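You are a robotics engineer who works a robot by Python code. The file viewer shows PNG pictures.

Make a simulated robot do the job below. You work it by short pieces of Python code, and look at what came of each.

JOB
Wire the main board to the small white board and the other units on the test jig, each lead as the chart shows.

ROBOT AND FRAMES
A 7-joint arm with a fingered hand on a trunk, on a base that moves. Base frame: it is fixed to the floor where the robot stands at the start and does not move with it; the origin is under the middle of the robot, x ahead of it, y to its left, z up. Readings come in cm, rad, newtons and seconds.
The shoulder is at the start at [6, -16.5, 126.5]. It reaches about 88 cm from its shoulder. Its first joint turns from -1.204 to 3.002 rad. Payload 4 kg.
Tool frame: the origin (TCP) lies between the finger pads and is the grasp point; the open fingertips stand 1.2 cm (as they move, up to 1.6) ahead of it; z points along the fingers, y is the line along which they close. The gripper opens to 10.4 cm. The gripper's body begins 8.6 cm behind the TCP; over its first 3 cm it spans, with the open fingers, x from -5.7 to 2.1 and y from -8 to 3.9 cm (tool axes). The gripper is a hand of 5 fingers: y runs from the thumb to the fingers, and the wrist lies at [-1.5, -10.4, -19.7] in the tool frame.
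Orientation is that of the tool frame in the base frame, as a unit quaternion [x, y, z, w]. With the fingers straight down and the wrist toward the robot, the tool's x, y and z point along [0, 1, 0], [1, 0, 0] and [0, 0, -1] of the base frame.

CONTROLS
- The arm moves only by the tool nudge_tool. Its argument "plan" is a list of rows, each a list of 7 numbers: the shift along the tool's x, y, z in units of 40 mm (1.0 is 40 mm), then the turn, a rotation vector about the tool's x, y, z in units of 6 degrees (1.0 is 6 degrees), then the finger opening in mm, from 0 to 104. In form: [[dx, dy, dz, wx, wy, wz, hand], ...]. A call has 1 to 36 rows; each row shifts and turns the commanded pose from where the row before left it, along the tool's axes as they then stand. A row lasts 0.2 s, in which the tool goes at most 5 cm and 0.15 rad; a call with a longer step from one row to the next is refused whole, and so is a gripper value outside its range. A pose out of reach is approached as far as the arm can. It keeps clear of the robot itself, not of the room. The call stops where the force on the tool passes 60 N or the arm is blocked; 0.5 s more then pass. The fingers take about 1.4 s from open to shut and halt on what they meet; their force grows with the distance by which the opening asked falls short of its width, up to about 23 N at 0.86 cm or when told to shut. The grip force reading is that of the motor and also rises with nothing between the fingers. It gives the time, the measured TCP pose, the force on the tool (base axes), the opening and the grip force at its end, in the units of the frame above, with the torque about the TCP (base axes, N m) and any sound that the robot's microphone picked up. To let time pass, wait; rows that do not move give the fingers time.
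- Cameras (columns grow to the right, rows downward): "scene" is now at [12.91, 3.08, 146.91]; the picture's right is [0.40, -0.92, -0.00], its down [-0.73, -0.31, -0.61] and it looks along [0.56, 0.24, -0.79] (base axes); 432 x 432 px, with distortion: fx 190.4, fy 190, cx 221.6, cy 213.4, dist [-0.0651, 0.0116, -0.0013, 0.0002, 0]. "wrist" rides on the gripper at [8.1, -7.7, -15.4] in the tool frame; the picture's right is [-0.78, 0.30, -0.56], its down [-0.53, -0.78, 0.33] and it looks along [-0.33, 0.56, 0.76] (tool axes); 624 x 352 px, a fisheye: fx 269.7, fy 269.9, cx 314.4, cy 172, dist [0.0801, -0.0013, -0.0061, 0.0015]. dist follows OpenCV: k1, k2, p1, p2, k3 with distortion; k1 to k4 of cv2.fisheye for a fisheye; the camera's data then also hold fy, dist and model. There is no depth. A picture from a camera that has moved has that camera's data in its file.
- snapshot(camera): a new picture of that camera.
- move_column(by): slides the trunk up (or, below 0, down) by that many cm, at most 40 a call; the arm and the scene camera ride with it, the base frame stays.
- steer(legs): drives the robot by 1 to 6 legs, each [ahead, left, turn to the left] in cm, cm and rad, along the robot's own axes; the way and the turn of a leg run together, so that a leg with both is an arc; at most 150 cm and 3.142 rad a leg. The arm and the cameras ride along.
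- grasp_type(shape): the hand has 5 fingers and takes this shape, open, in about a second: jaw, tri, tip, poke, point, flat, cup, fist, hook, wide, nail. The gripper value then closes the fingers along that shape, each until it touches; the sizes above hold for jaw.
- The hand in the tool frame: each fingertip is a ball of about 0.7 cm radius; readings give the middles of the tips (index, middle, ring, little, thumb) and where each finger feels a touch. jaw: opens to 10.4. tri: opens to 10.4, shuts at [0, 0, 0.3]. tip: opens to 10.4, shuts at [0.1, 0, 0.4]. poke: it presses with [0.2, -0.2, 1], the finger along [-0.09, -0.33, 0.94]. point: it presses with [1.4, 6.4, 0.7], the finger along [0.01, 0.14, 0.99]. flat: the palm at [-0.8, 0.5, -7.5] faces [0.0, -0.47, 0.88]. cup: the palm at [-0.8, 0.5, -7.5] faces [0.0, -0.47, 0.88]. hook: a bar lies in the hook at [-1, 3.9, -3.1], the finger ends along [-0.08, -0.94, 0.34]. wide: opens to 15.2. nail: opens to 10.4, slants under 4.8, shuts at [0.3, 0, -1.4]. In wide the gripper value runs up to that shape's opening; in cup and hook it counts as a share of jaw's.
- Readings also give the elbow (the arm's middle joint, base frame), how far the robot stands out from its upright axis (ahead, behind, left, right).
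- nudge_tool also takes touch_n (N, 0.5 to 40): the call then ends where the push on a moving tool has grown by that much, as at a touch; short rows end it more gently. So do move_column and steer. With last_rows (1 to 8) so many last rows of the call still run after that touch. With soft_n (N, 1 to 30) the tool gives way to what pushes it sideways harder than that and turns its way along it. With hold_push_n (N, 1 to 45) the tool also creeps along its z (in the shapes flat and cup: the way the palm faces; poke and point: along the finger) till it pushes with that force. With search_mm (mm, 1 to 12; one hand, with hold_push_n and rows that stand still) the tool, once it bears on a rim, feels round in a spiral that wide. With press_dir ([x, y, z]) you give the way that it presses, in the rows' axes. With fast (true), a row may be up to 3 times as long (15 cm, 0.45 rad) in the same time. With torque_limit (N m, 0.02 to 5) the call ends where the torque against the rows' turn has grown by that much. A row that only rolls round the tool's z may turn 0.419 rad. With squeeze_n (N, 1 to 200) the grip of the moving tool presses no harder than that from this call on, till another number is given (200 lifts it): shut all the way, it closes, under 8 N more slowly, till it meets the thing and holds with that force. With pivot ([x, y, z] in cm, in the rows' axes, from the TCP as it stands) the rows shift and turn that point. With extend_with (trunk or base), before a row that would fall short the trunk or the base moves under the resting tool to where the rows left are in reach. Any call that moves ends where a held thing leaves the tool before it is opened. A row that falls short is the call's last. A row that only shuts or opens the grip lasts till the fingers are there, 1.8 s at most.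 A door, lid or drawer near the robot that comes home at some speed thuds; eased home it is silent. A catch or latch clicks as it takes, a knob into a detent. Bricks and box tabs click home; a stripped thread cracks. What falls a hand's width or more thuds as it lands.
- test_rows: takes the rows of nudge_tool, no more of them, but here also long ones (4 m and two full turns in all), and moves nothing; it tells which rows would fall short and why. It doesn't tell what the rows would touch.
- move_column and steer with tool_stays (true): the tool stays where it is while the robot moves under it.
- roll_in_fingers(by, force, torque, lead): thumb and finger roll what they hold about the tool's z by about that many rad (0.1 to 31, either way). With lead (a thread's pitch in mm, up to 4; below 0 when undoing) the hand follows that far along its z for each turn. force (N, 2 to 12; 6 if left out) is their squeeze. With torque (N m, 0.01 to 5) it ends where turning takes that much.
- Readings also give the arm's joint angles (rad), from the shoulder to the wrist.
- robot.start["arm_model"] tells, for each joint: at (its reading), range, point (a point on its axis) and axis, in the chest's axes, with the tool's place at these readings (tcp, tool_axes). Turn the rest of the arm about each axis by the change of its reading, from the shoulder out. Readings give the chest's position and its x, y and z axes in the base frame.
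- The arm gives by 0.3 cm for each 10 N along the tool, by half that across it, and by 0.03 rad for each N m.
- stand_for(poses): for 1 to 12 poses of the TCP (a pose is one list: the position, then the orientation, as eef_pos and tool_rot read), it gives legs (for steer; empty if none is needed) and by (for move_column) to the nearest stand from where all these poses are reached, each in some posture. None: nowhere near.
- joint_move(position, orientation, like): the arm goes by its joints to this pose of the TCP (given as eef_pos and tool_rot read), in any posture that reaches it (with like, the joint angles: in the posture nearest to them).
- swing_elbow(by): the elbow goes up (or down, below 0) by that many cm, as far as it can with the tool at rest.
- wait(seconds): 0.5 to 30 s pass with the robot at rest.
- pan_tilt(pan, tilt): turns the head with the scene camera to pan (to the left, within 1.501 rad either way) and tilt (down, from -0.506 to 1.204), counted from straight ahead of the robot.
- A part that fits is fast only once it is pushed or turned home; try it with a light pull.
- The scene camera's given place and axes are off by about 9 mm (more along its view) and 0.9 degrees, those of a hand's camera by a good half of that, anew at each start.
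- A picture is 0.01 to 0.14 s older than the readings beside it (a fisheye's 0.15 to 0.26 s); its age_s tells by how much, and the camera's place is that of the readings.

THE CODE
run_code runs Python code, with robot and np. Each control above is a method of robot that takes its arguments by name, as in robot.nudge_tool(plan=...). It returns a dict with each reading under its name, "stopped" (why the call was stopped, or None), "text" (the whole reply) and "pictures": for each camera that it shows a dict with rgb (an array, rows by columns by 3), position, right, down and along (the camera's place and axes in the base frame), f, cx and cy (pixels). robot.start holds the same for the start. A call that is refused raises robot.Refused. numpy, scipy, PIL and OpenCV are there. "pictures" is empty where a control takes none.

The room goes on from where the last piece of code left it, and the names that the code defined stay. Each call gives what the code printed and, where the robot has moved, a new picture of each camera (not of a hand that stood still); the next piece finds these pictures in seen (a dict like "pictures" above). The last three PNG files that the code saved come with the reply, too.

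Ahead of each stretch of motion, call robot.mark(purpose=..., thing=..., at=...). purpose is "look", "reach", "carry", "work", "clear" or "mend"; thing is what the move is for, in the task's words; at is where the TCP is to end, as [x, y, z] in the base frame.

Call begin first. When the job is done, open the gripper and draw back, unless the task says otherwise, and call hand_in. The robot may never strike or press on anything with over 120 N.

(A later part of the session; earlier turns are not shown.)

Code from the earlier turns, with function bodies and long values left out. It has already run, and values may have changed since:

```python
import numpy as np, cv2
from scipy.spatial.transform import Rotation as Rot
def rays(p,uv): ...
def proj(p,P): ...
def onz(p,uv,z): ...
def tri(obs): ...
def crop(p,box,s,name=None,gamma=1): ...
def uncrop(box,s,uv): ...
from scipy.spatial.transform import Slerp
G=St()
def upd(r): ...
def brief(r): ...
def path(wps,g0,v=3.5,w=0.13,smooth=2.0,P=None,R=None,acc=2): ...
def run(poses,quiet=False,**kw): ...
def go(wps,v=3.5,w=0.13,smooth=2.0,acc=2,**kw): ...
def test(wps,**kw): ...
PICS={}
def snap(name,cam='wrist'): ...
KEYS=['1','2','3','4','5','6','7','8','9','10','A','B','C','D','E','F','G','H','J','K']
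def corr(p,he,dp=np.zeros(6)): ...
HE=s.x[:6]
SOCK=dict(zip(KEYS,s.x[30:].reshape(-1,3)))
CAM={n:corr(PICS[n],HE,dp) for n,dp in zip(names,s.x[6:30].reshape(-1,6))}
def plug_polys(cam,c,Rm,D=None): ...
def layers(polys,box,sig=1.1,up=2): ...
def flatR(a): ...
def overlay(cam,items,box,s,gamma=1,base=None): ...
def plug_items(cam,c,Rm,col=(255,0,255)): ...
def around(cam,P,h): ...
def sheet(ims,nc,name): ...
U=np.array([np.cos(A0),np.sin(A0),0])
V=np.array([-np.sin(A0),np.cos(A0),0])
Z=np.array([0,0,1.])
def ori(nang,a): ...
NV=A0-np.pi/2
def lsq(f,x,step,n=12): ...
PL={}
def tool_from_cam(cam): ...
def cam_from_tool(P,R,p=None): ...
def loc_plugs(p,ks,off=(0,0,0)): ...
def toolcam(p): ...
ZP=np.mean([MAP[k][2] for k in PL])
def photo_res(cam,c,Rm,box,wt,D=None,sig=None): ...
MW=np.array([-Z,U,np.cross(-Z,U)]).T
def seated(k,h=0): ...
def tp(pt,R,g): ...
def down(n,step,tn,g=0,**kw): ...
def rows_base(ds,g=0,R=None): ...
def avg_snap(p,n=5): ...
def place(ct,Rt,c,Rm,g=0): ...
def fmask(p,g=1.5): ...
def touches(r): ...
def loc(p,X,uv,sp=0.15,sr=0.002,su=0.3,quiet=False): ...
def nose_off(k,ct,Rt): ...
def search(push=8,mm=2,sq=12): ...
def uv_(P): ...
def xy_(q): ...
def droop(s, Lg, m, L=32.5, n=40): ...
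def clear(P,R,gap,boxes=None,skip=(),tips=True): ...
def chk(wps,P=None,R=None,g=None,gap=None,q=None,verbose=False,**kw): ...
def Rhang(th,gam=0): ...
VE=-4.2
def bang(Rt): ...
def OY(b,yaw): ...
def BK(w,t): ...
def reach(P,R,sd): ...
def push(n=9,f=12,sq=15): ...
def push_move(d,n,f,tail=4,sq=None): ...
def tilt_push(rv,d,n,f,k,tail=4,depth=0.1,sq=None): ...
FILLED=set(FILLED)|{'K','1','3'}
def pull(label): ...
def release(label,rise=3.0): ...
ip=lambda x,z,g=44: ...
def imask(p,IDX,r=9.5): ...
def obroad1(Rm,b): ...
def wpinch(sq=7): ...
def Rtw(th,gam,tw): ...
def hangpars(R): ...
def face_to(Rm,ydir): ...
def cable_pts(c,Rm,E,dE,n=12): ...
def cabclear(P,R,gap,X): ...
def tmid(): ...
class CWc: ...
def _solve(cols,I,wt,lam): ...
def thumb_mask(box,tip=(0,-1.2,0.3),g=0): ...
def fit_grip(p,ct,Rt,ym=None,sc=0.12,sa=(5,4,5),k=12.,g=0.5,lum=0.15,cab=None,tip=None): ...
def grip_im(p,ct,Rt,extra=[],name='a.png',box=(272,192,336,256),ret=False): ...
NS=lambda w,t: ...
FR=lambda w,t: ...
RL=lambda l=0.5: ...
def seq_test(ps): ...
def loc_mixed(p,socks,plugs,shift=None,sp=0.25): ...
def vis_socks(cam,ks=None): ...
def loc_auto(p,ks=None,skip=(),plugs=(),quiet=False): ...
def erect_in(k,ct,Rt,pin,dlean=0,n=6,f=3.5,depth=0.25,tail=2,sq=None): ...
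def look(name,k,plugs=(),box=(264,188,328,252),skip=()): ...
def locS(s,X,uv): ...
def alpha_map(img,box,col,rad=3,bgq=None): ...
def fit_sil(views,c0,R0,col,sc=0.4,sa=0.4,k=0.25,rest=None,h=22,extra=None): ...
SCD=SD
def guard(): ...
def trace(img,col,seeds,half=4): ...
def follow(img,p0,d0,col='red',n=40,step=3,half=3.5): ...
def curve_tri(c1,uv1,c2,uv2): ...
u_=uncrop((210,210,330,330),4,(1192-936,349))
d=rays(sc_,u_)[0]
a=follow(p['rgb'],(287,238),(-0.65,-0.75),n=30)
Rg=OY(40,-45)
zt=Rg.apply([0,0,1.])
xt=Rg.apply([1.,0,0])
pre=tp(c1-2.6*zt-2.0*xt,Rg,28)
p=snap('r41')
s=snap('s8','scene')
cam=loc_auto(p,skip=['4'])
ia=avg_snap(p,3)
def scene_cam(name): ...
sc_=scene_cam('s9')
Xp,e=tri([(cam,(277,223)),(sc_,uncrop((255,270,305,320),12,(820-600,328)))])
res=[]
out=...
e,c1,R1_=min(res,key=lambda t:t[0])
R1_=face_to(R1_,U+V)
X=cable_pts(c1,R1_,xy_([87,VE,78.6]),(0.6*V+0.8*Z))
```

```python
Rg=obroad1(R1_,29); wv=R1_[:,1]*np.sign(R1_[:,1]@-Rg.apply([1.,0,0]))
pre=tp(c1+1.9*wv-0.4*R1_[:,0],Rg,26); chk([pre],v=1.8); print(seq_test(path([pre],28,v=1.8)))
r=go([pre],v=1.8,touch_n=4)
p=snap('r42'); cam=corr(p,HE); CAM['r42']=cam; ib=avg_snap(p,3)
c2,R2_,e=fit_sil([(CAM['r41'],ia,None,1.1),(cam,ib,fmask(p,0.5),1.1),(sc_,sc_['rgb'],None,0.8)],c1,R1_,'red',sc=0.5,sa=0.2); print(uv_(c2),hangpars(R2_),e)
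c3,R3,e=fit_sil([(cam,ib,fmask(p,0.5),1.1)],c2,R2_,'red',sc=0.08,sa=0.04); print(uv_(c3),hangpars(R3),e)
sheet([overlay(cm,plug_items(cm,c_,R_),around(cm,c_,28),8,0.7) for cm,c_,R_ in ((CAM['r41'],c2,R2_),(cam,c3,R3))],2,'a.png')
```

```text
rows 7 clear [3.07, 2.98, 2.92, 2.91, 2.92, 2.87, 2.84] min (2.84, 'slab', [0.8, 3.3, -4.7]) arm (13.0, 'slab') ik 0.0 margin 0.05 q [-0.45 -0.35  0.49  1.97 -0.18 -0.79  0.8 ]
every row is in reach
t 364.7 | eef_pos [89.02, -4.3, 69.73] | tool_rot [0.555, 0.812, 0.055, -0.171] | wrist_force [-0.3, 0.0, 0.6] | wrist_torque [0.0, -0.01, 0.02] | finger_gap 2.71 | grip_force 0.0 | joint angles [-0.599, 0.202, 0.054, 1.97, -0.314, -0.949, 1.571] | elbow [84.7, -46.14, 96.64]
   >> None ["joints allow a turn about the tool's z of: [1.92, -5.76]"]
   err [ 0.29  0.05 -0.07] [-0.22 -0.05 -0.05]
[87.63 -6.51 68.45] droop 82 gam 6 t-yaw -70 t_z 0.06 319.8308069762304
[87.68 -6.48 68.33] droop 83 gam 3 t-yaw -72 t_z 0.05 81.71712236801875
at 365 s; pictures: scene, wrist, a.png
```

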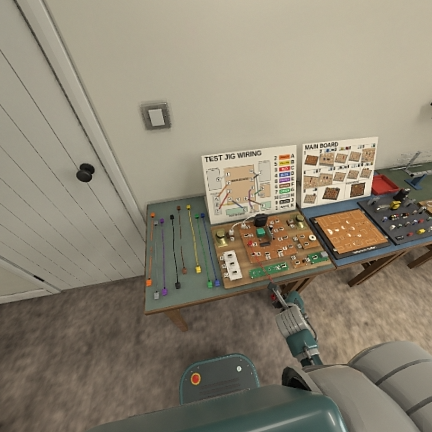

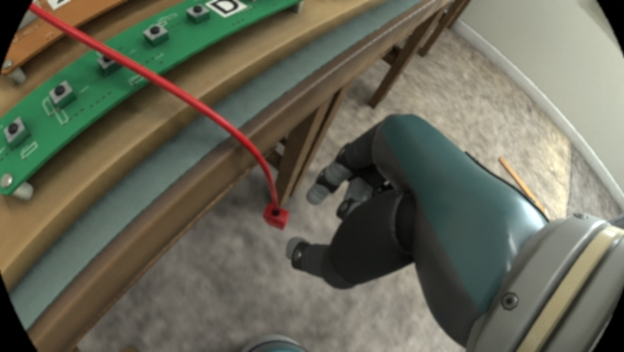

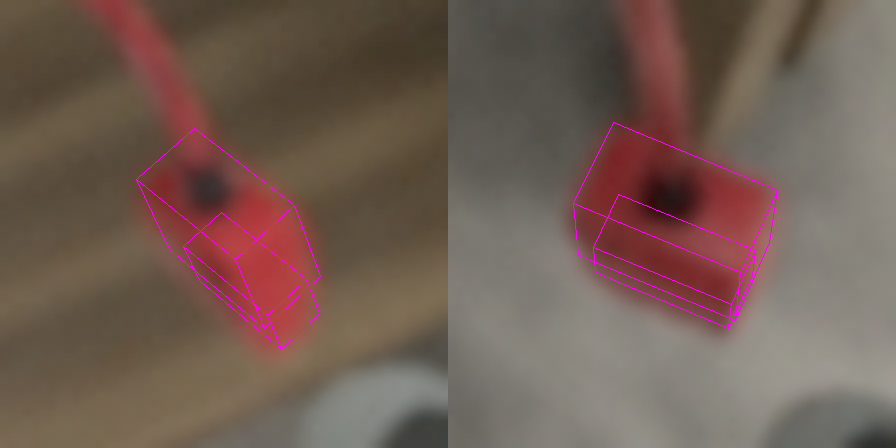

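```python
def dark_spot(img,u,r=3):
    g=cv2.GaussianBlur(img.astype(np.float32).max(2),(0,0),0.8); x,y=int(round(u[0])),int(round(u[1]))
    for it in range(2):
        a=g[y-r:y+r+1,x-r:x+r+1]; w=np.maximum(a.min()+0.45*(np.median(a)-a.min())+4-a,0); yy,xx=np.mgrid[-r:r+1,-r:r+1]; dx,dy=np.sum(w*xx)/w.sum(),np.sum(w*yy)/w.sum(); res=np.array([x+dx,y+dy]); x,y=int(round(res[0])),int(round(res[1]))
    return res
c36=loc_auto(PICS['r36'],skip='B',plugs=['green','blue']); k36=[dark_spot(PICS['r36']['rgb'],u,2) for u in uncrop((200,120,420,310),5,[(598,738),(708,757),(810,776),(903,790),(990,802)])]
KEY=[]; 
for i,u in enumerate(k36):
    X0=onz(c36,u,81.0)[0]; u2=dark_spot(PICS['r41']['rgb'],proj(CAM['r41'],X0)[0],2); X1,e=tri([(c36,u),(CAM['r41'],u2)]); print(uv_(X1),e); KEY.append(X1)
KEY=np.array(KEY)
u42=[dark_spot(p['rgb'],u,4) for u in [(13,129),(59,89),(155,32),(197,12)]]; print(u42,proj(cam,KEY[[0,1,3,4]]))
cam=loc(p,KEY[[0,1,3,4]],u42,sp=0.2,sr=0.002,su=1.0); print(proj(cam,KEY[[0,1,3,4]])-u42); CAM['r42']=cam
c2,R2_,e=fit_sil([(CAM['r41'],ia,None,1.1),(cam,ib,fmask(p,0.5),1.1)],c1,R1_,'red',sc=0.8,sa=0.2); print(uv_(c2),hangpars(R2_),e)
c3,R3,e=fit_sil([(cam,ib,fmask(p,0.5),1.1)],c2,R2_,'red',sc=2,sa=0.04); print(uv_(c3),hangpars(R3),e)
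```

```text
loc d [ 0.   -0.1   0.02] {'2': 0.0, 'A': 0.1, 'C': 0.2, 'green': 0.4, 'blue': 0.2}
[80.01  0.28 80.73] [array([-0.3,  0.1]), array([ 0.2, -0.3])]
[81.94  0.27 81.05] [array([ 0.8, -0.3]), array([-0.4,  0.9])]
[83.69  0.17 81.11] [array([-1.1,  0.4]), array([ 0.6, -1.4])]
[85.77  0.23 81.25] [array([ 1. , -0.3]), array([-0.5,  1.2])]
[87.73  0.23 81.25] [array([ 1. , -0.2]), array([-0.6,  1.2])]
[array([ 12.01, 130.16]), array([58.44, 91.83]), array([153.85,  30.57]), array([196.79,   9.4 ])] [[  9.25 128.71]
 [ 49.41  85.78]
 [142.9   22.57]
 [187.64   1.25]]
loc n 4 d [-0.17  0.33  0.21] [ 0.01 -0.06  0.06]
[[ 6.86  5.05]
 [ 0.9   0.62]
 [-1.45 -1.21]
 [-0.36 -1.44]]
[87.68 -6.1  67.85] droop 80 gam 3 t-yaw -68 t_z 0.08 460.8392617435651
[87.71 -6.07 67.96] droop 79 gam 8 t-yaw -72 t_z 0.08 34.102850667056714
at 365 s; pictures: none, as the robot has not moved
```

```python
cam=corr(p,HE); CAM['r42']=cam
def fit_view(cam,c0,R0,mask,cab,sc=2.0,sa=0.15,its=3,k=25.,lum=1.0):
    c,R=np.array(c0,float),np.array(R0); CWc.lum=lum
    try:
      for it in range(its):
        P=plug_polys(cam,c,R); uv=np.vstack([q for l,q in P]); m=4
        box=(max(int(uv[:,0].min())-m-2,0),max(int(uv[:,1].min())-m-2,0),int(uv[:,0].max())+m+4,int(uv[:,1].max())+m+4)
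        a=((1-layers(P,box,0.3)[0])>0.3).astype(np.uint8); wt=cv2.dilate(a,cv2.getStructuringElement(cv2.MORPH_ELLIPSE,(2*m+1,2*m+1))).astype(float)
        q0=proj(cam,c-R[:,0]*1.2)[0]; d=(np.array(cab) if cab is not None else proj(cam,c-R[:,0]*3)[0])-q0; d/=np.linalg.norm(d)
        wt=cv2.line(wt,tuple(int(round(v)) for v in q0+4*d-box[:2]),tuple(int(round(v)) for v in q0+30*d-box[:2]),0,9)*(mask(box) if mask else 1)
        def f(x):
            c_=c+x[:3]; R_=Rot.from_rotvec(x[3:]).as_matrix()@R
            return np.r_[photo_res(cam,c_,R_,box,wt)/k,(c_-c0)/sc,Rot.from_matrix(R_@np.array(R0).T).as_rotvec()/sa]
        x,e=lsq(f,np.zeros(6),[.005]*3+[.008]*3,10); c=c+x[:3]; R=Rot.from_rotvec(x[3:]).as_matrix()@R
    finally: CWc.lum=1.0
    return c,R,e*k
out=[]
for lum in (1,0.3):
    c3,R3,e=fit_view(cam,xy_([87.66,-6.5,68.4]),R1_,None,(272,190),sa=0.08,lum=lum); print(uv_(c3),hangpars(R3),e); out.append(overlay(cam,plug_items(cam,c3,R3),around(cam,c3,24),8,0.7))
    c4,R4,e=fit_view(CAM['r41'],c1,R1_,None,(264,198),sa=0.08,lum=lum); print('r41',uv_(c4),hangpars(R4),e); out.append(overlay(CAM['r41'],plug_items(CAM['r41'],c4,R4),around(CAM['r41'],c4,24),8,0.7))
sheet(out,4,'a.png')
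```

```text
[88.02 -6.38 66.78] droop 77 gam 3 t-yaw -73 t_z 0.08 5.070464576983703
r41 [87.6 -5.6 66.6] droop 71 gam 3 t-yaw -73 t_z 0.12 5.370799030310593
[88.03 -6.35 66.8 ] droop 79 gam -1 t-yaw -69 t_z 0.07 3.257016173953411
r41 [87.58 -5.88 67.12] droop 76 gam 6 t-yaw -72 t_z 0.10 3.836887667952432
at 365 s; pictures: a.png
```

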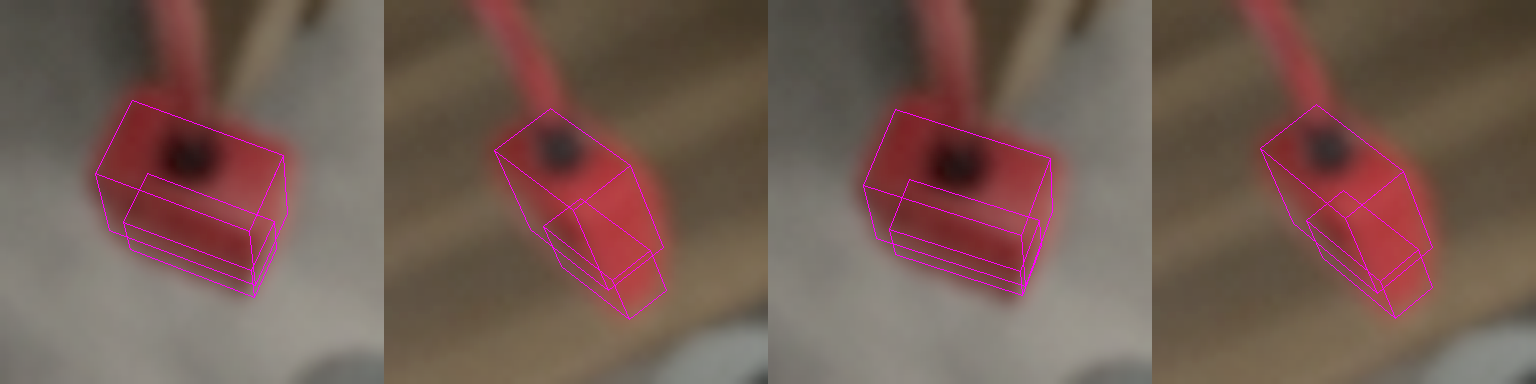

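```python
cam=corr(p,HE,np.r_[-0.17,0.03,0.08,0,0,0]); CAM['r42']=cam
def relief_spot(img,u,r=3):
    return dark_spot(img.astype(np.float32)[...,:1].repeat(3,2),u,r)
u1=relief_spot(ia,(274,216)); u2=relief_spot(ib,(276,213)); u3=relief_spot(sc_['rgb'],(273,296),1); print(u1,u2,u3)
for obs in ([(CAM['r41'],u1),(cam,u2)],[(CAM['r41'],u1),(sc_,u3)],[(CAM['r41'],u1),(cam,u2),(sc_,u3)]):
    X1,e=tri(obs); print(uv_(X1+0.95*R2_[:,0]),e)
c2,R2_,e=fit_sil([(CAM['r41'],ia,None,1.1),(cam,ib,fmask(p,0.5),1.1)],c1,R1_,'red',sc=0.8,sa=0.2); print(uv_(c2),hangpars(R2_),e)
```

```text
[273.42 215.23] [275.08 212.36] [273.52 294.12]
[87.54 -6.45 68.01] [array([-0.3,  0.5]), array([ 0.2, -0.7])]
[87.81 -6.24 68.19] [array([ 1.2, -3.8]), array([-0.4,  0.8])]
[87.66 -6.37 68.32] [array([-0.1, -2.6]), array([ 0.9, -3.9]), array([-0.6,  1.1])]
[87.6  -6.41 68.14] droop 81 gam 9 t-yaw -70 t_z 0.08 199.26934346127
at 365 s; pictures: none, as the robot has not moved
```

```python
G.P,G.R=tool_from_cam(cam); c2=xy_([87.58,-6.43,68.12])
Rg=obroad1(R2_,29); wv=R2_[:,1]*np.sign(R2_[:,1]@-Rg.apply([1.,0,0])); tgt=c2+0.05*R2_[:,0]
W=[tp(tgt+1.3*wv,Rg,22),tp(tgt,Rg,20)]; print(clear(*W[-1])); ps=path(W,26,v=1.0,smooth=1); print(seq_test(ps))
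r=run(ps,touch_n=4)
p=snap('r43'); cam=cam_from_tool(W[-1][0],Rg,p); CAM['r43']=cam; ic=avg_snap(p,3)
u3=relief_spot(ic,proj(cam,c2-0.95*R2_[:,0])[0]); X1,e=tri([(CAM['r41'],u1),(CAM['r42'],u2),(cam,u3)]); print(uv_(X1+0.95*R2_[:,0]),e)
d=rays(cam,u3)[0]; rel_=c2-0.95*R2_[:,0]; X2=cam['position']+d*((rel_-cam['position'])@d); c3=X2+0.95*R2_[:,0]; dd=R2_.T@(tgt-c3); print('pin in plug',dd)
overlay(cam,plug_items(cam,c3,R2_),(260,180,350,260),8,0.7).save('a.png')
```

```text
(1.29, 'slab', [1.1, 3.0, -6.6])
every row is in reach
t 366.3 | eef_pos [87.94, -2.32, 68.22] | tool_rot [0.553, 0.812, 0.065, -0.174] | wrist_force [-0.4, 0.0, -0.2] | wrist_torque [-0.01, 0.04, -0.02] | finger_gap 2.14 | grip_force 0.1 | joint angles [-0.538, 0.204, 0.003, 1.894, -0.374, -0.929, 1.632] | elbow [84.4, -44.23, 95.96]
   >> None ["joints allow a turn about the tool's z of: [2.094, -5.76]"]
   err [ 0.    0.11 -0.21] [-0.07  0.42 -0.28]
[87.54 -6.36 67.86] [array([-0.1,  0.5]), array([-0.7, -1. ]), array([0.8, 0.5])]
pin in plug [ 0.03  0.17 -0.08]
at 366 s; pictures: scene, wrist, a.png
```

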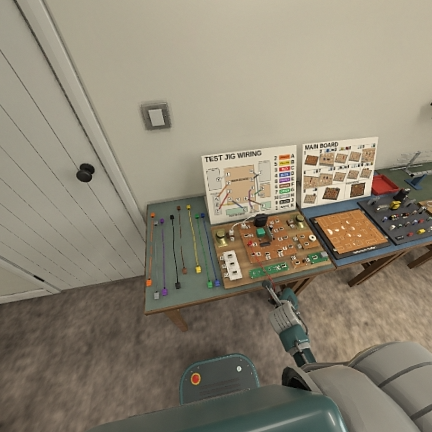

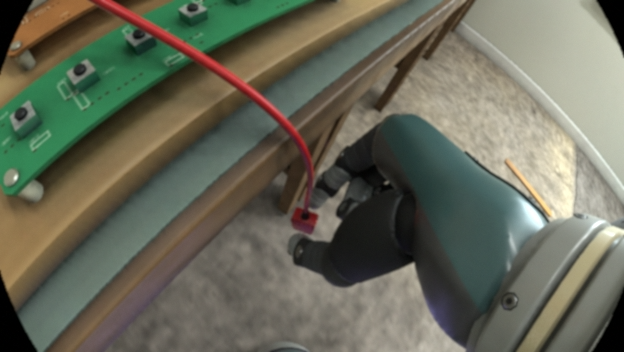

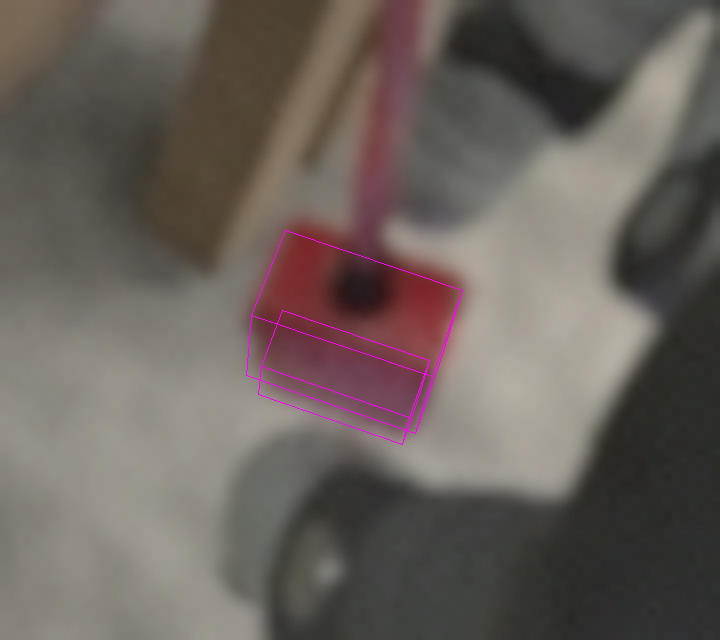

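```python
mv=0.12*R2_[:,0]-0.17*R2_[:,1]
r=upd(robot.nudge_tool(plan=rows_base([mv],g=20)+[[0,0,0,0,0,0,0]],squeeze_n=7)); G.g=0; brief(r); print(r['fingertips'])
p=snap('r44'); pin=tmid(); Rt=Rg.inv().as_matrix()@R2_; ct=Rg.inv().apply(c3-(W[-1][0]+mv))
def ct_from_relief(p,img,Rt,ym,u0=None,l=0.95):
    tc=toolcam(p); u=relief_spot(img,u0); d=rays(tc,u)[0]; yr=ym-l*Rt[1,0]; X=tc['position']+d*(yr-tc['position'][1])/d[1]; return X+l*Rt[:,0],u
tc=toolcam(p); idd=avg_snap(p,3); c_,u=ct_from_relief(p,idd,Rt,pin[1],proj(tc,ct-0.95*Rt[:,0])[0]); print(ct,c_,u,'pin in plug',Rt.T@(pin-c_))
grip_im(p,c_,Rt)
```

```text
t 367.9 | eef_pos [87.8, -2.27, 68.19] | tool_rot [0.553, 0.812, 0.065, -0.174] | wrist_force [0.0, 0.2, -0.4] | wrist_torque [0.0, 0.0, 0.0] | finger_gap 0.54 | grip_force 7.0 | joint angles [-0.532, 0.202, 0.003, 1.89, -0.374, -0.929, 1.632] | elbow [84.49, -43.91, 96.0]
   >> None ['touch: [[0.02, 0.37, 0.44], -, -, -, [0.04, -0.6, 0.27]]', "joints allow a turn about the tool's z of: [2.269, -5.76]"]
[[0.22, 0.87, 0.33], [-0.79, -0.41, -5.0], [-2.57, -0.72, -5.94], [-3.61, -0.82, -6.61], [0.0, -1.29, 0.34]]
[ 0.09 -0.15  0.27] [-0.04 -0.12  0.32] [308.35 216.44] pin in plug [-0.01 -0.08 -0.  ]
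at 368 s; pictures: scene, wrist, a.png
```

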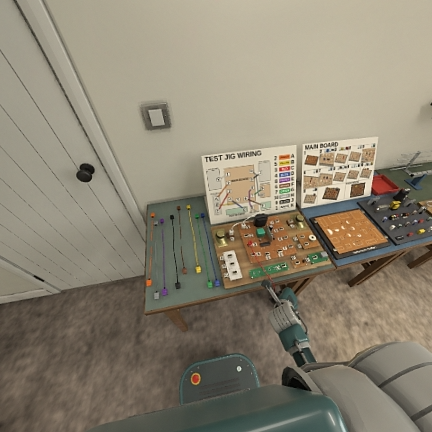

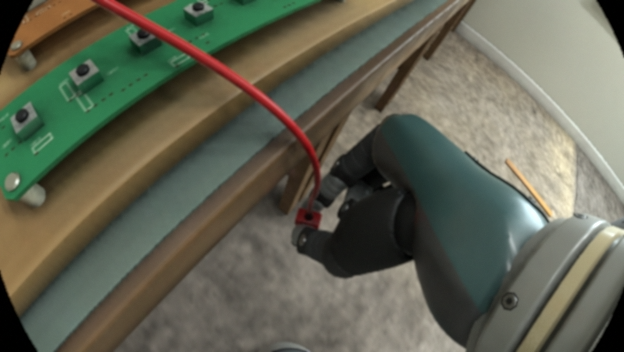

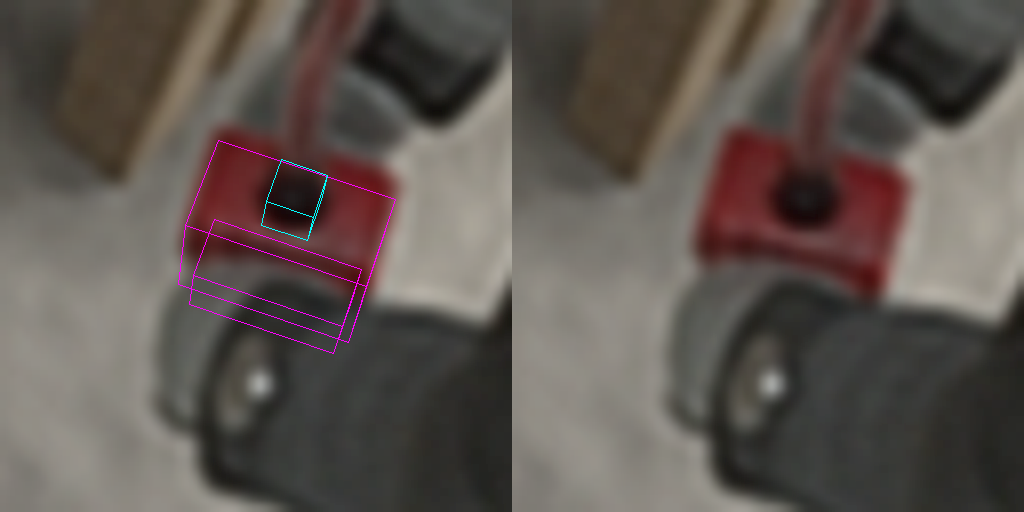

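```python
ct=c_.copy(); k='C'
hv=place(ct,Rt,seated(k,0.71+0.7),MW); sl=Slerp([0,1],Rot.concatenate([G.R,hv[1]]))
def safe(W,gap=None,m=0.9,skip_first=0,skip_last=0,**kw):
    ps=path(W,G.g,**kw); cl=[clear(p_,r_,gap or max(g_,8))[0] for p_,r_,g_ in ps]; t=seq_test(ps); sub=cl[skip_first:len(cl)-skip_last]
    ok=t.startswith('every') and min(sub)>=m; print('rows',len(ps),'clear',cl,t[:200],'OK' if ok else 'NOT RUN'); return ps if ok else None
W=[(G.P-2.2*V+6*Z,sl(0.1),0),(np.array([87,-3.5,82.]),sl(0.55),0),(np.array([80,2.5,87.]),sl(0.95),0),(hv[0]+2*Z+0.5*U,hv[1],0),hv]
chk(W,gap=7,v=3); ps=safe(W,gap=7,v=3)
if ps:
    robot.mark(purpose="carry",thing="red lead, plug to socket C",at=place(ct,Rt,seated(k),MW)[0].tolist())
    r=run(ps); p=look('r45',k,plugs=['green','blue'],box=(272,192,336,256))
```

```text
rows 16 clear [1.29, 1.57, 2.0, 2.03, 2.0, 2.09, 2.53, 3.31, 3.31, 3.27, 3.76, 4.22, 4.36, 3.12, 1.89, 1.21] min (1.21, 'SC', [0.0, -1.2, 0.4]) arm (11.2, 'slab') ik 0.0 margin 0.25 q [-0.08  0.94 -0.5   2.1   0.61 -0.69  0.92]
rows 16 clear [1.29, 1.57, 2.0, 2.03, 2.0, 2.09, 2.53, 3.31, 3.31, 3.27, 3.76, 4.22, 4.36, 3.12, 1.89, 1.21] every row is in reach OK
t 372.0 | eef_pos [73.1, 5.43, 83.67] | tool_rot [-0.026, 0.969, -0.007, -0.246] | wrist_force [0.2, -0.1, 0.3] | wrist_torque [0.01, -0.03, -0.01] | finger_gap 0.62 | grip_force 7.4 | joint angles [-0.075, 0.96, -0.522, 2.119, 0.586, -0.686, 0.946] | elbow [104.91, -28.56, 105.21]
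   >> None ['touch: [[0.08, 0.41, 0.4], -, -, -, [0.12, -0.54, 0.31]]', "joints allow a turn about the tool's z of: [2.269, -0.349]"]
   err [-0.05 -0.13  0.13] [-0.02 -0.51  0.39]
loc d [ 0.05 -0.01 -0.05] {'green': 0.2, 'blue': 0.2}
nose [ 0.12 -0.16  0.77] pinch over socket [-0.03 -0.11  2.2 ]
at 372 s; pictures: scene, wrist, a.png
```

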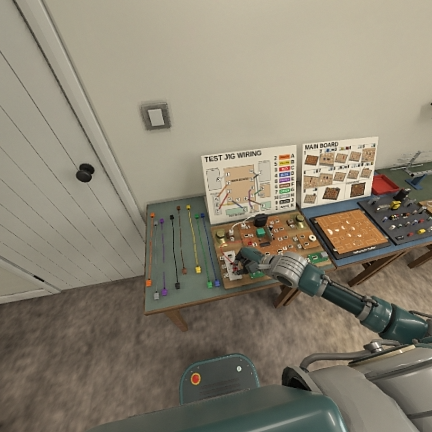

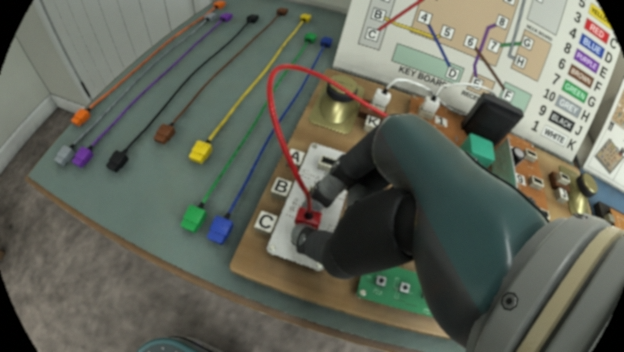

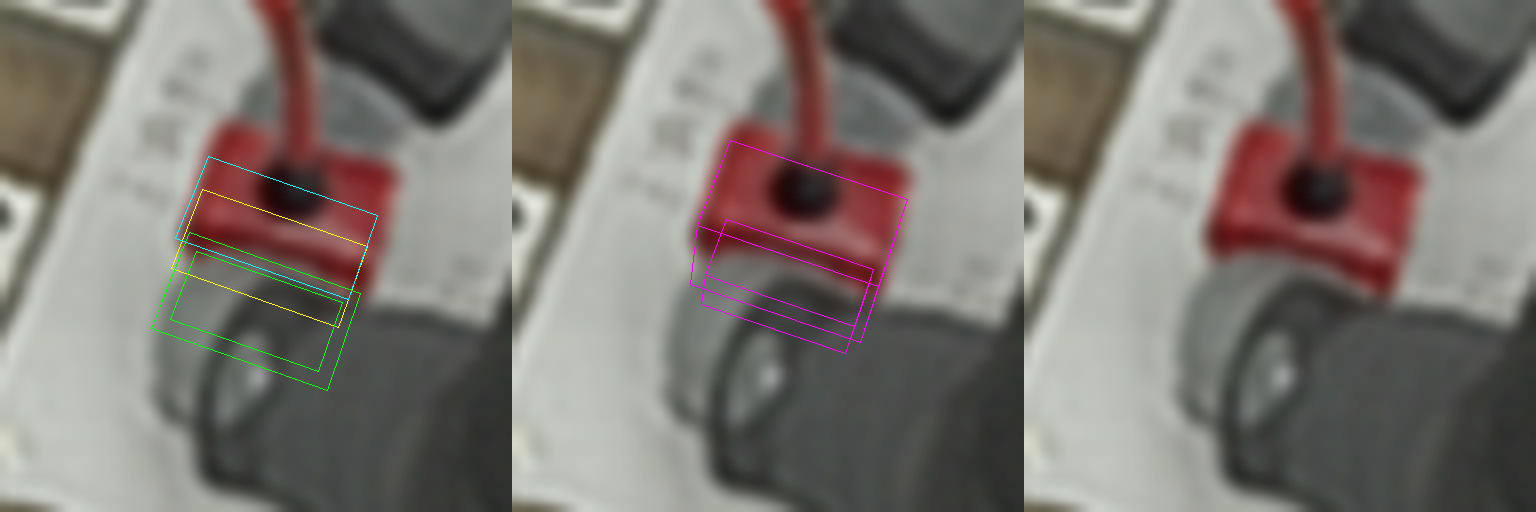

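```python
cam=loc_auto(p,skip='ABC',plugs=['green','blue','yellow','black','brown']); G.P,G.R=tool_from_cam(cam); tc=toolcam(p)
ct,u=ct_from_relief(p,avg_snap(p,3),Rt,tmid()[1],proj(tc,ct-0.95*Rt[:,0])[0]); print(ct,nose_off(k,ct,Rt))
w1=place(ct+np.array([0,0.04,0]),Rt,seated(k,0.71+0.25),MW)
robot.mark(purpose="work",thing="red lead, plug into socket C",at=place(ct,Rt,seated(k),MW)[0].tolist())
r=go([w1],v=0.5,acc=1,quiet=True,squeeze_n=10)
r=down(10,0.08,2.5)
p=snap('tmp'); ct2,u=ct_from_relief(p,avg_snap(p,3),Rt,tmid()[1],u); print(ct2,u)
p=look('r46',k,plugs=['green','blue','yellow','black','brown'],box=(272,192,336,256),skip='AB')
```

```text
loc d [ 0.08 -0.05  0.03] {'green': 0.2, 'blue': 0.3, 'yellow': 0.3, 'black': 0.5, 'brown': 0.7}
[ 0.01 -0.06  0.35] [ 0.11 -0.15  0.86]
t 375.7 | eef_pos [72.9, 5.57, 82.39] | tool_rot [-0.022, 0.968, -0.006, -0.251] | wrist_force [0.1, 1.1, -0.2] | wrist_torque [0.05, -0.01, -0.01] | finger_gap 0.59 | grip_force 10.1 | joint angles [-0.084, 0.934, -0.531, 2.084, 0.571, -0.658, 0.939] | elbow [104.15, -28.96, 104.52]
   >> stopped in row 10: the force on the tool changed by as much as was asked; the commanded pose now lies on the row's line, as far along as the tool got ['touch: [[0.14, 0.4, 0.38], -, -, -, [0.08, -0.66, 0.3]]', "joints allow a turn about the tool's z of: [2.269, -0.349]", "stopped in row 10: the force on the tool changed by as much as was asked; the commanded pose now lies on the row's line, as far along as the tool got"]
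[[0.22, 0.87, 0.33], [-0.79, -0.36, -5.83], [-2.47, -0.45, -6.5], [-3.65, -0.61, -7.05], [0.09, -1.14, 0.32]]
[ 0.06 -0.13  0.23] [307.81 215.61]
loc d [ 0.16 -0.06  0.06] {'green': 0.3, 'blue': 0.4, 'yellow': 0.2, 'black': 0.6, 'brown': 0.6}
nose [-0.05 -0.03 -0.39] pinch over socket [-0.13 -0.09  1.05]
at 376 s; pictures: scene, wrist, a.png
```

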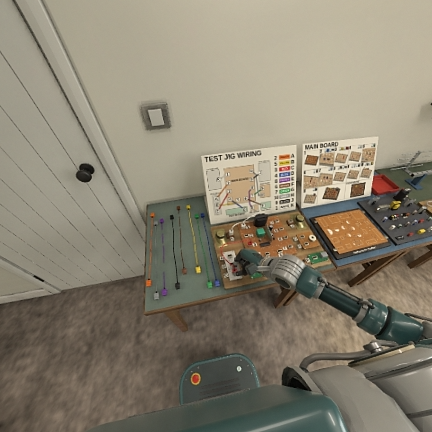

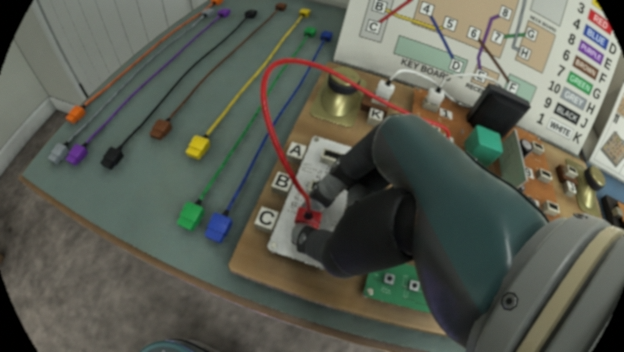

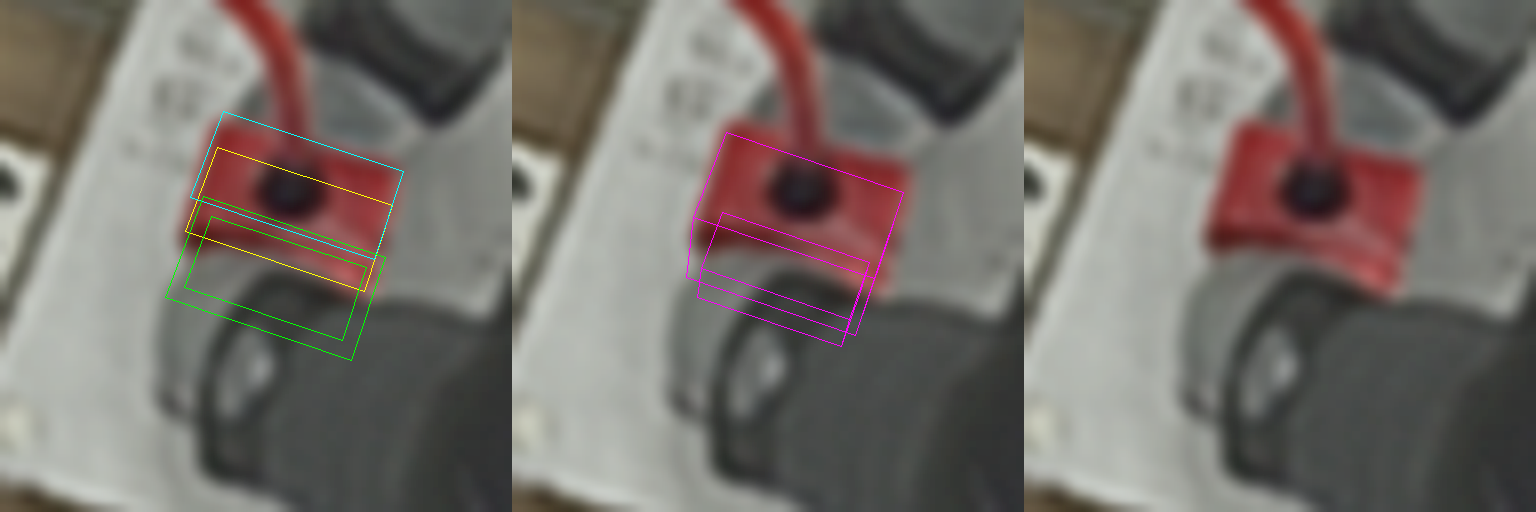

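```python
r=search(12,2,13)
p=look('r47',k,plugs=['green','blue','yellow','black','brown'],box=(272,192,336,256),skip='AB')
```

```text
t 379.3 | eef_pos [72.94, 5.78, 81.8] | tool_rot [-0.023, 0.967, -0.001, -0.255] | wrist_force [0.6, 0.2, 1.4] | wrist_torque [0.01, 0.04, 0.0] | finger_gap 0.44 | grip_force 12.9 | joint angles [-0.091, 0.925, -0.532, 2.065, 0.569, -0.627, 0.929] | elbow [104.05, -29.15, 104.07]
   >> stopped in row 6: it sank and bears again, or is held from two sides; the commanded pose is now the measured one ['mean force: [-0.01, 1.75, 6.11]', 'touch: [[0.07, 0.34, 0.41], -, -, -, [0.03, -0.6, 0.32]]', "joints allow a turn about the tool's z of: [1.571, -0.349]", 'the tool went since the first touch: [0.02, 0.05, -0.41]', 'heard: snap', 'stopped in row 6: it sank and bears again, or is held from two sides; the commanded pose is now the measured one']
[[0.11, 0.87, 0.41], [-0.79, -0.36, -5.83], [-2.47, -0.45, -6.5], [-3.65, -0.61, -7.05], [0.09, -1.14, 0.32]]
loc d [ 0.15 -0.12  0.08] {'green': 0.2, 'blue': 0.3, 'yellow': 0.2, 'black': 0.7, 'brown': 0.6}
nose [-0.09  0.05 -0.97] pinch over socket [-0.12 -0.03  0.42]
at 379 s; pictures: scene, wrist, a.png
```

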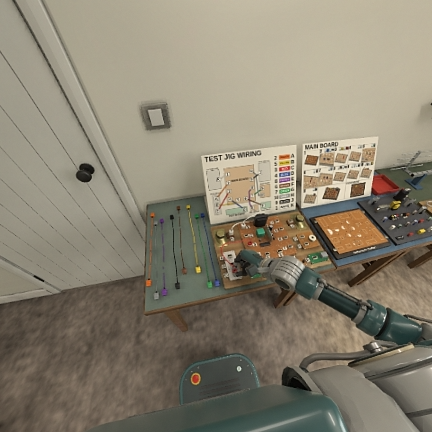

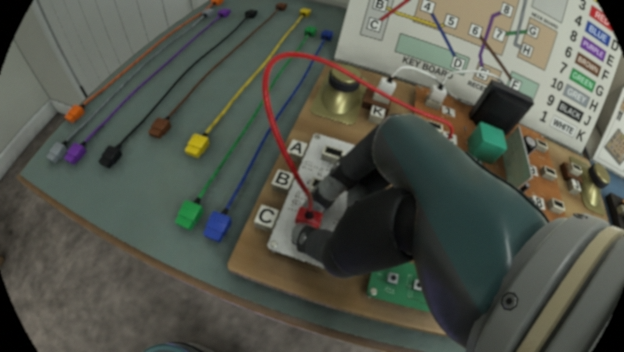

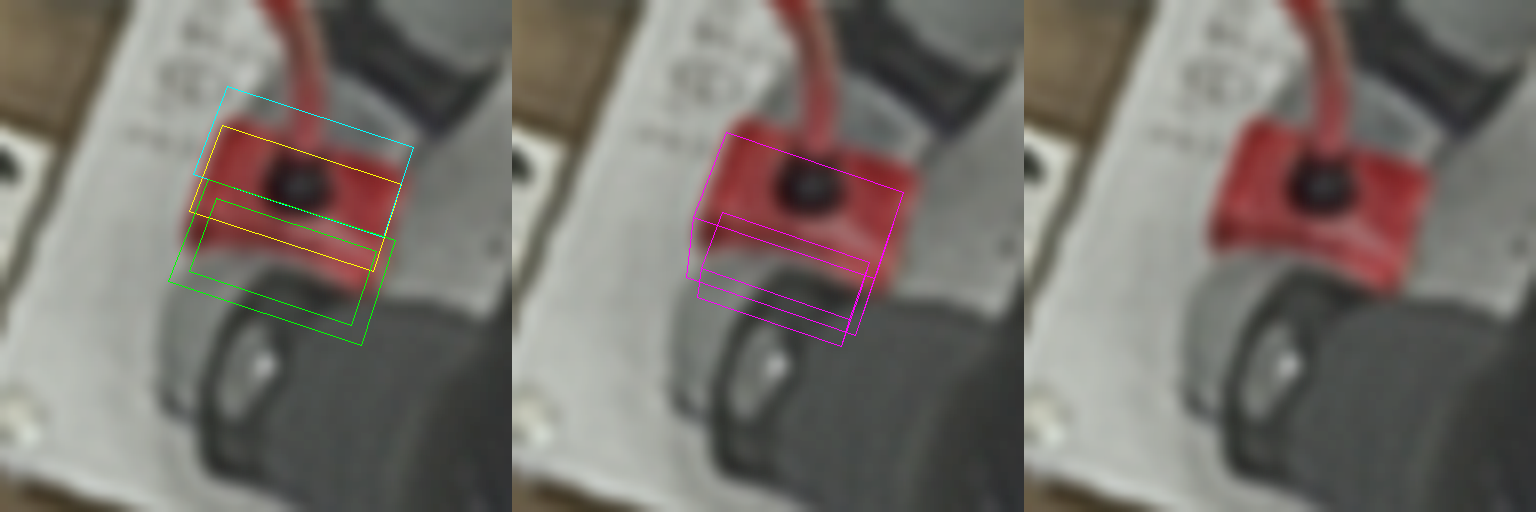

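```python
FILLED.add('C')
r=pull('red lead, plug in socket C')
p=snap('r48'); print(relief_spot(avg_snap(p,2),u),u)
name='orange'; c,h=PL[name]; R1=ori(h,33)
for s_ in (4.5,7.5): print(s_,np.round(droop(s_,5.6,7),1))
hov=tp(c+np.array([0,1.2,2.2]),R1,23)
sl=Slerp([0,1],Rot.concatenate([G.R,R1]))
W=[(G.P+1.5*Z+0.6*U,G.R,16),(G.P+4.5*Z+2.5*U-3*V,G.R,22),(np.array([66,-1,88.]),sl(0.45),23),(np.array([50,6,85.]),sl(0.9),23),hov]
G.g=15; ps=safe(W,m=0.9,skip_first=2); chk(W); G.g=0
cu=42.6; ch=xy_([cu,VE-4.0,ZP-5.6]); w3=tp(ch+0.4*Rhang(58)[:,2],ori(NV,33-58),0); print(clear(w3[0],w3[1],24),test([hov,w3]))
```

```text
t 381.0 | eef_pos [73.01, 5.68, 81.9] | tool_rot [-0.023, 0.967, -0.001, -0.255] | wrist_force [2.4, -0.2, -3.3] | wrist_torque [0.01, 0.01, -0.04] | finger_gap 0.42 | grip_force 13.0 | joint angles [-0.093, 0.923, -0.531, 2.07, 0.565, -0.634, 0.93] | elbow [103.97, -28.84, 104.2]
   >> stopped in row 5: the force on the tool changed by as much as was asked; the commanded pose now lies on the row's line, as far along as the tool got ['touch: [[0.11, 0.41, 0.43], -, -, -, [0.07, -0.58, 0.35]]', "joints allow a turn about the tool's z of: [1.571, -0.349]", "stopped in row 5: the force on the tool changed by as much as was asked; the commanded pose now lies on the row's line, as far along as the tool got"]
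[308.76 216.37] [307.81 215.61]
4.5 [ 3.5 -2.7 44.4 22.8  0.5]
7.5 [ 3.7 -6.4 70.7 29.4  0.8]
rows 18 clear [-0.18, 0.33, 1.91, 2.79, 3.41, 4.74, 5.49, 5.84, 6.61, 7.86, 7.32, 6.78, 6.23, 5.46, 4.36, 3.05, 2.06, 1.73] every row is in reach OK
rows 18 clear [-0.18, 0.33, 1.91, 2.79, 3.41, 4.74, 5.49, 5.84, 6.61, 7.86, 7.32, 6.78, 6.23, 5.46, 4.36, 3.05, 2.06, 1.73] min (-0.18, 'SC', [0.0, -1.6, 0.4]) arm (11.9, 'SC') ik 0.0 margin 0.3 q [ 0.94 -0.09 -1.24  0.69  1.75 -1.28 -0.83]
(2.02, 'slab', [-4.4, 1.6, -4.7]) every row is in reach
fingertips at the last pose, as now bent (base frame): [[42.0, -6.7, 73.1], [43.2, -8.5, 79.1], [43.3, -7.2, 80.4], [43.4, -6.4, 81.5], [43.9, -6.6, 73.2]]
at 381 s; pictures: scene, wrist
```

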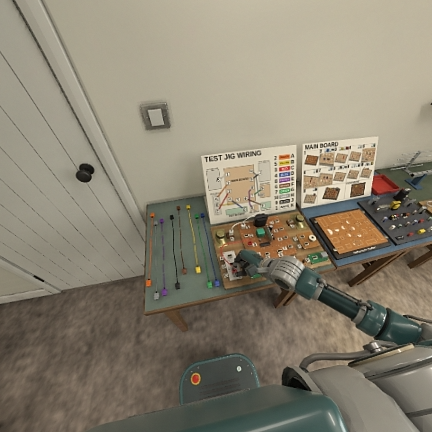

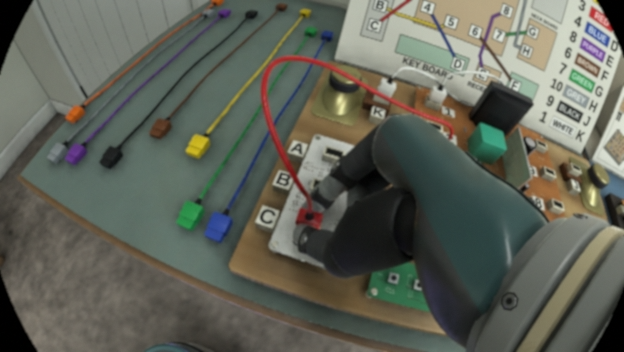

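```python
W=[(G.P+1.4*Z+1.0*U,G.R,16),(G.P+3.8*Z+3.0*U-4.5*V,sl(0.08),22),(np.array([66,-3,86.5]),sl(0.5),23),(np.array([50,4.5,84.5]),sl(0.92),23),hov]
G.g=15; ps=safe(W,m=0.9,skip_first=2); G.g=0
if ps:
    r=run(release('red lead, plug in socket C'),quiet=True)
    robot.mark(purpose="reach",thing="orange lead, near plug",at=tp(c+0.45*Z,R1,0)[0].tolist())
    r=run(ps,quiet=False)
    p=snap('o1'); cam,ob=loc_plugs(p,['orange','grey','purple']); CAM['o1']=cam
    print('tool by cam',tool_from_cam(cam)[0]-G.P,{k_:(proj(cam,PL[k_][0])[0]-ob[k_]).round(1) for k_ in ob})
    overlay(cam,sum([plug_items(cam,PL[k_][0],flatR(PL[k_][1])) for k_ in ob],[]),(180,150,400,340),4).save('a.png')
```

```text
rows 17 clear [-0.18, -0.04, 1.56, 2.86, 3.79, 4.34, 4.53, 5.39, 6.82, 6.39, 6.0, 5.6, 5.0, 4.06, 2.9, 2.02, 1.73] every row is in reach OK
t 386.7 | eef_pos [41.35, 9.52, 80.8] | tool_rot [-0.672, 0.684, -0.201, -0.202] | wrist_force [-0.9, -0.3, 0.0] | wrist_torque [-0.01, -0.01, 0.0] | finger_gap 2.37 | grip_force 0.0 | joint angles [0.899, -0.094, -1.145, 0.714, 1.644, -1.312, -0.813] | elbow [72.36, -2.05, 105.37]
   >> None ["joints allow a turn about the tool's z of: [2.269, -0.175]"]
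   err [-0.23  0.07 -0.24] [-0.1  -0.2  -0.26]
loc n 3 d [0.19 0.05 0.05] [ 0.   -0.04 -0.04]
tool by cam [ 0.1  -0.1   0.16] {'orange': array([0.2, 0.1]), 'grey': array([0. , 0.1]), 'purple': array([-0.2, -0.1])}
at 387 s; pictures: scene, wrist, a.png
```

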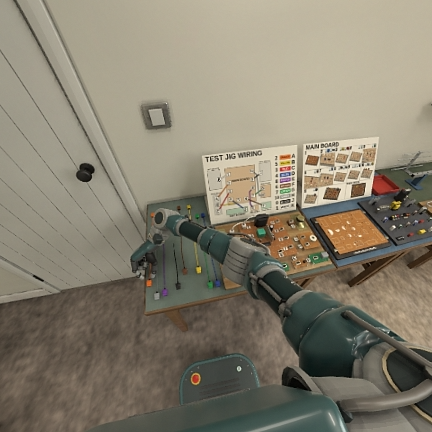

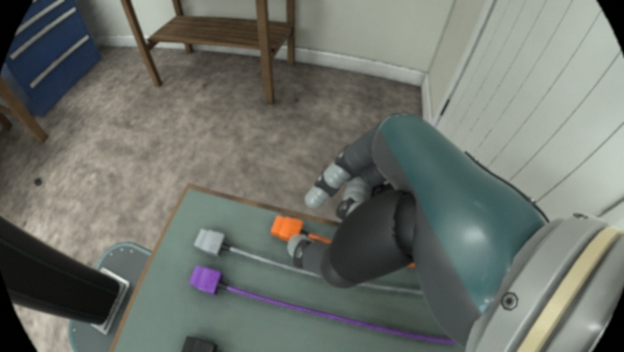

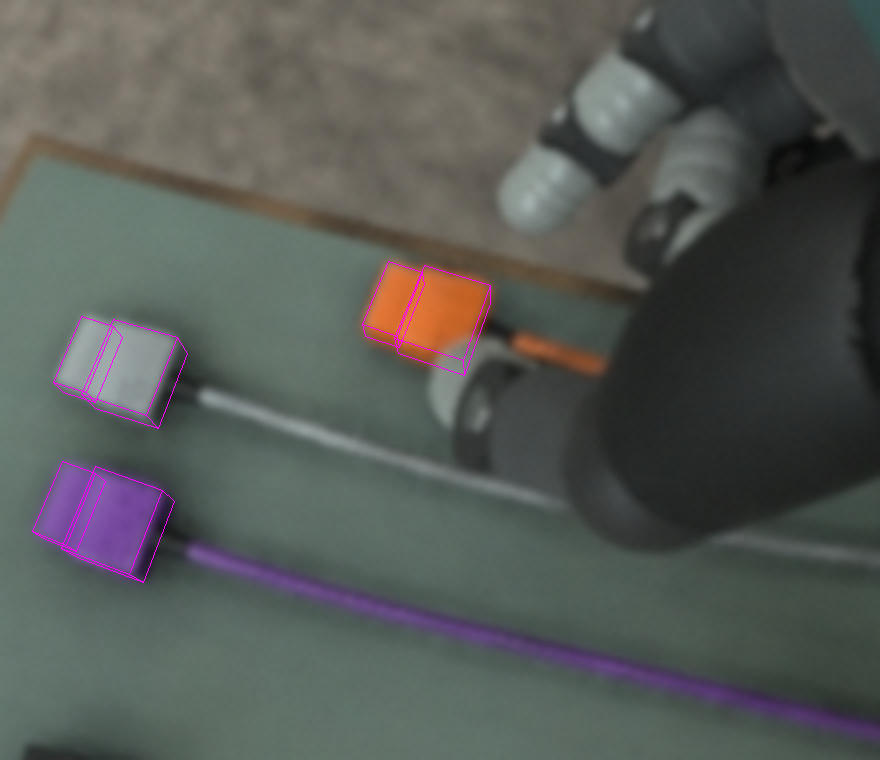

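```python
def wpinch(sq=7,g=21):
    r=upd(robot.nudge_tool(plan=rows_base([-0.1*Z]*7,g=g),touch_n=1.8)); print('touch',r['eef_pos'],r['wrist_force'],touches(r))
    dn=G.R.inv().apply([0,0,-1.]).tolist()
    r=upd(robot.nudge_tool(plan=[[0,0,0,0,0,0,0]]*2,hold_push_n=2,press_dir=dn,squeeze_n=sq)); G.g=0; print('pinch',r['finger_gap'],r['grip_force'],touches(r)); return r
def drag_out(name,c,h,cu,out=4.0,dz=-5.6,th=58,lift=1.3,gam=0):
    ct=G.R.inv().apply(c-G.P); Rt=G.R.inv().as_matrix()@flatR(h); q=uv_(c)
    W=[place(ct,Rt,c-1.5*V+lift*Z,flatR(h)),place(ct,Rt,xy_([(cu+q[0])/2,VE+1.0,ZP+lift]),Rhang(8,gam)),place(ct,Rt,xy_([cu,VE-3.8,ZP-0.8]),Rhang(th*0.55,gam)),place(ct,Rt,xy_([cu,VE-out,ZP+dz]),Rhang(th,gam))]
    ps=safe(W,gap=14,m=0.7,skip_first=2,v=2.6)
    if not ps: return None
    robot.mark(purpose="carry",thing=name+" lead, near plug, to the bench edge for a broad grip",at=W[-1][0].tolist())
    return run(ps+[(W[-1][0],W[-1][1],28)])
G.P,G.R=tool_from_cam(cam); cc=c-0.12*U
r=go([tp(cc+np.array([0,0.3,1.3]),R1,21),tp(cc+0.7*Z,R1,21)],v=1.5,smooth=1,quiet=True)
r=wpinch()
if 0.8<G.gap<1.6:
    r=drag_out(name,c,h,42.6)
    p=snap('o2'); crop(p,(230,150,390,290),6,'a.png',gamma=0.8)
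```

```text
touch [41.55, 8.41, 79.18] [-0.3, 0.9, -0.5] [None, None, None, None, None]
pinch 1.3 2.9 [[0.03, 0.68, 0.42], None, None, None, [-0.08, -1.05, 0.65]]
rows 13 clear [0.3, 0.87, 1.2, 1.2, 1.01, 0.63, 1.17, 2.25, 2.63, 2.18, 2.12, 1.97, 1.99] every row is in reach NOT RUN
at 391 s; pictures: scene, wrist, a.png
```

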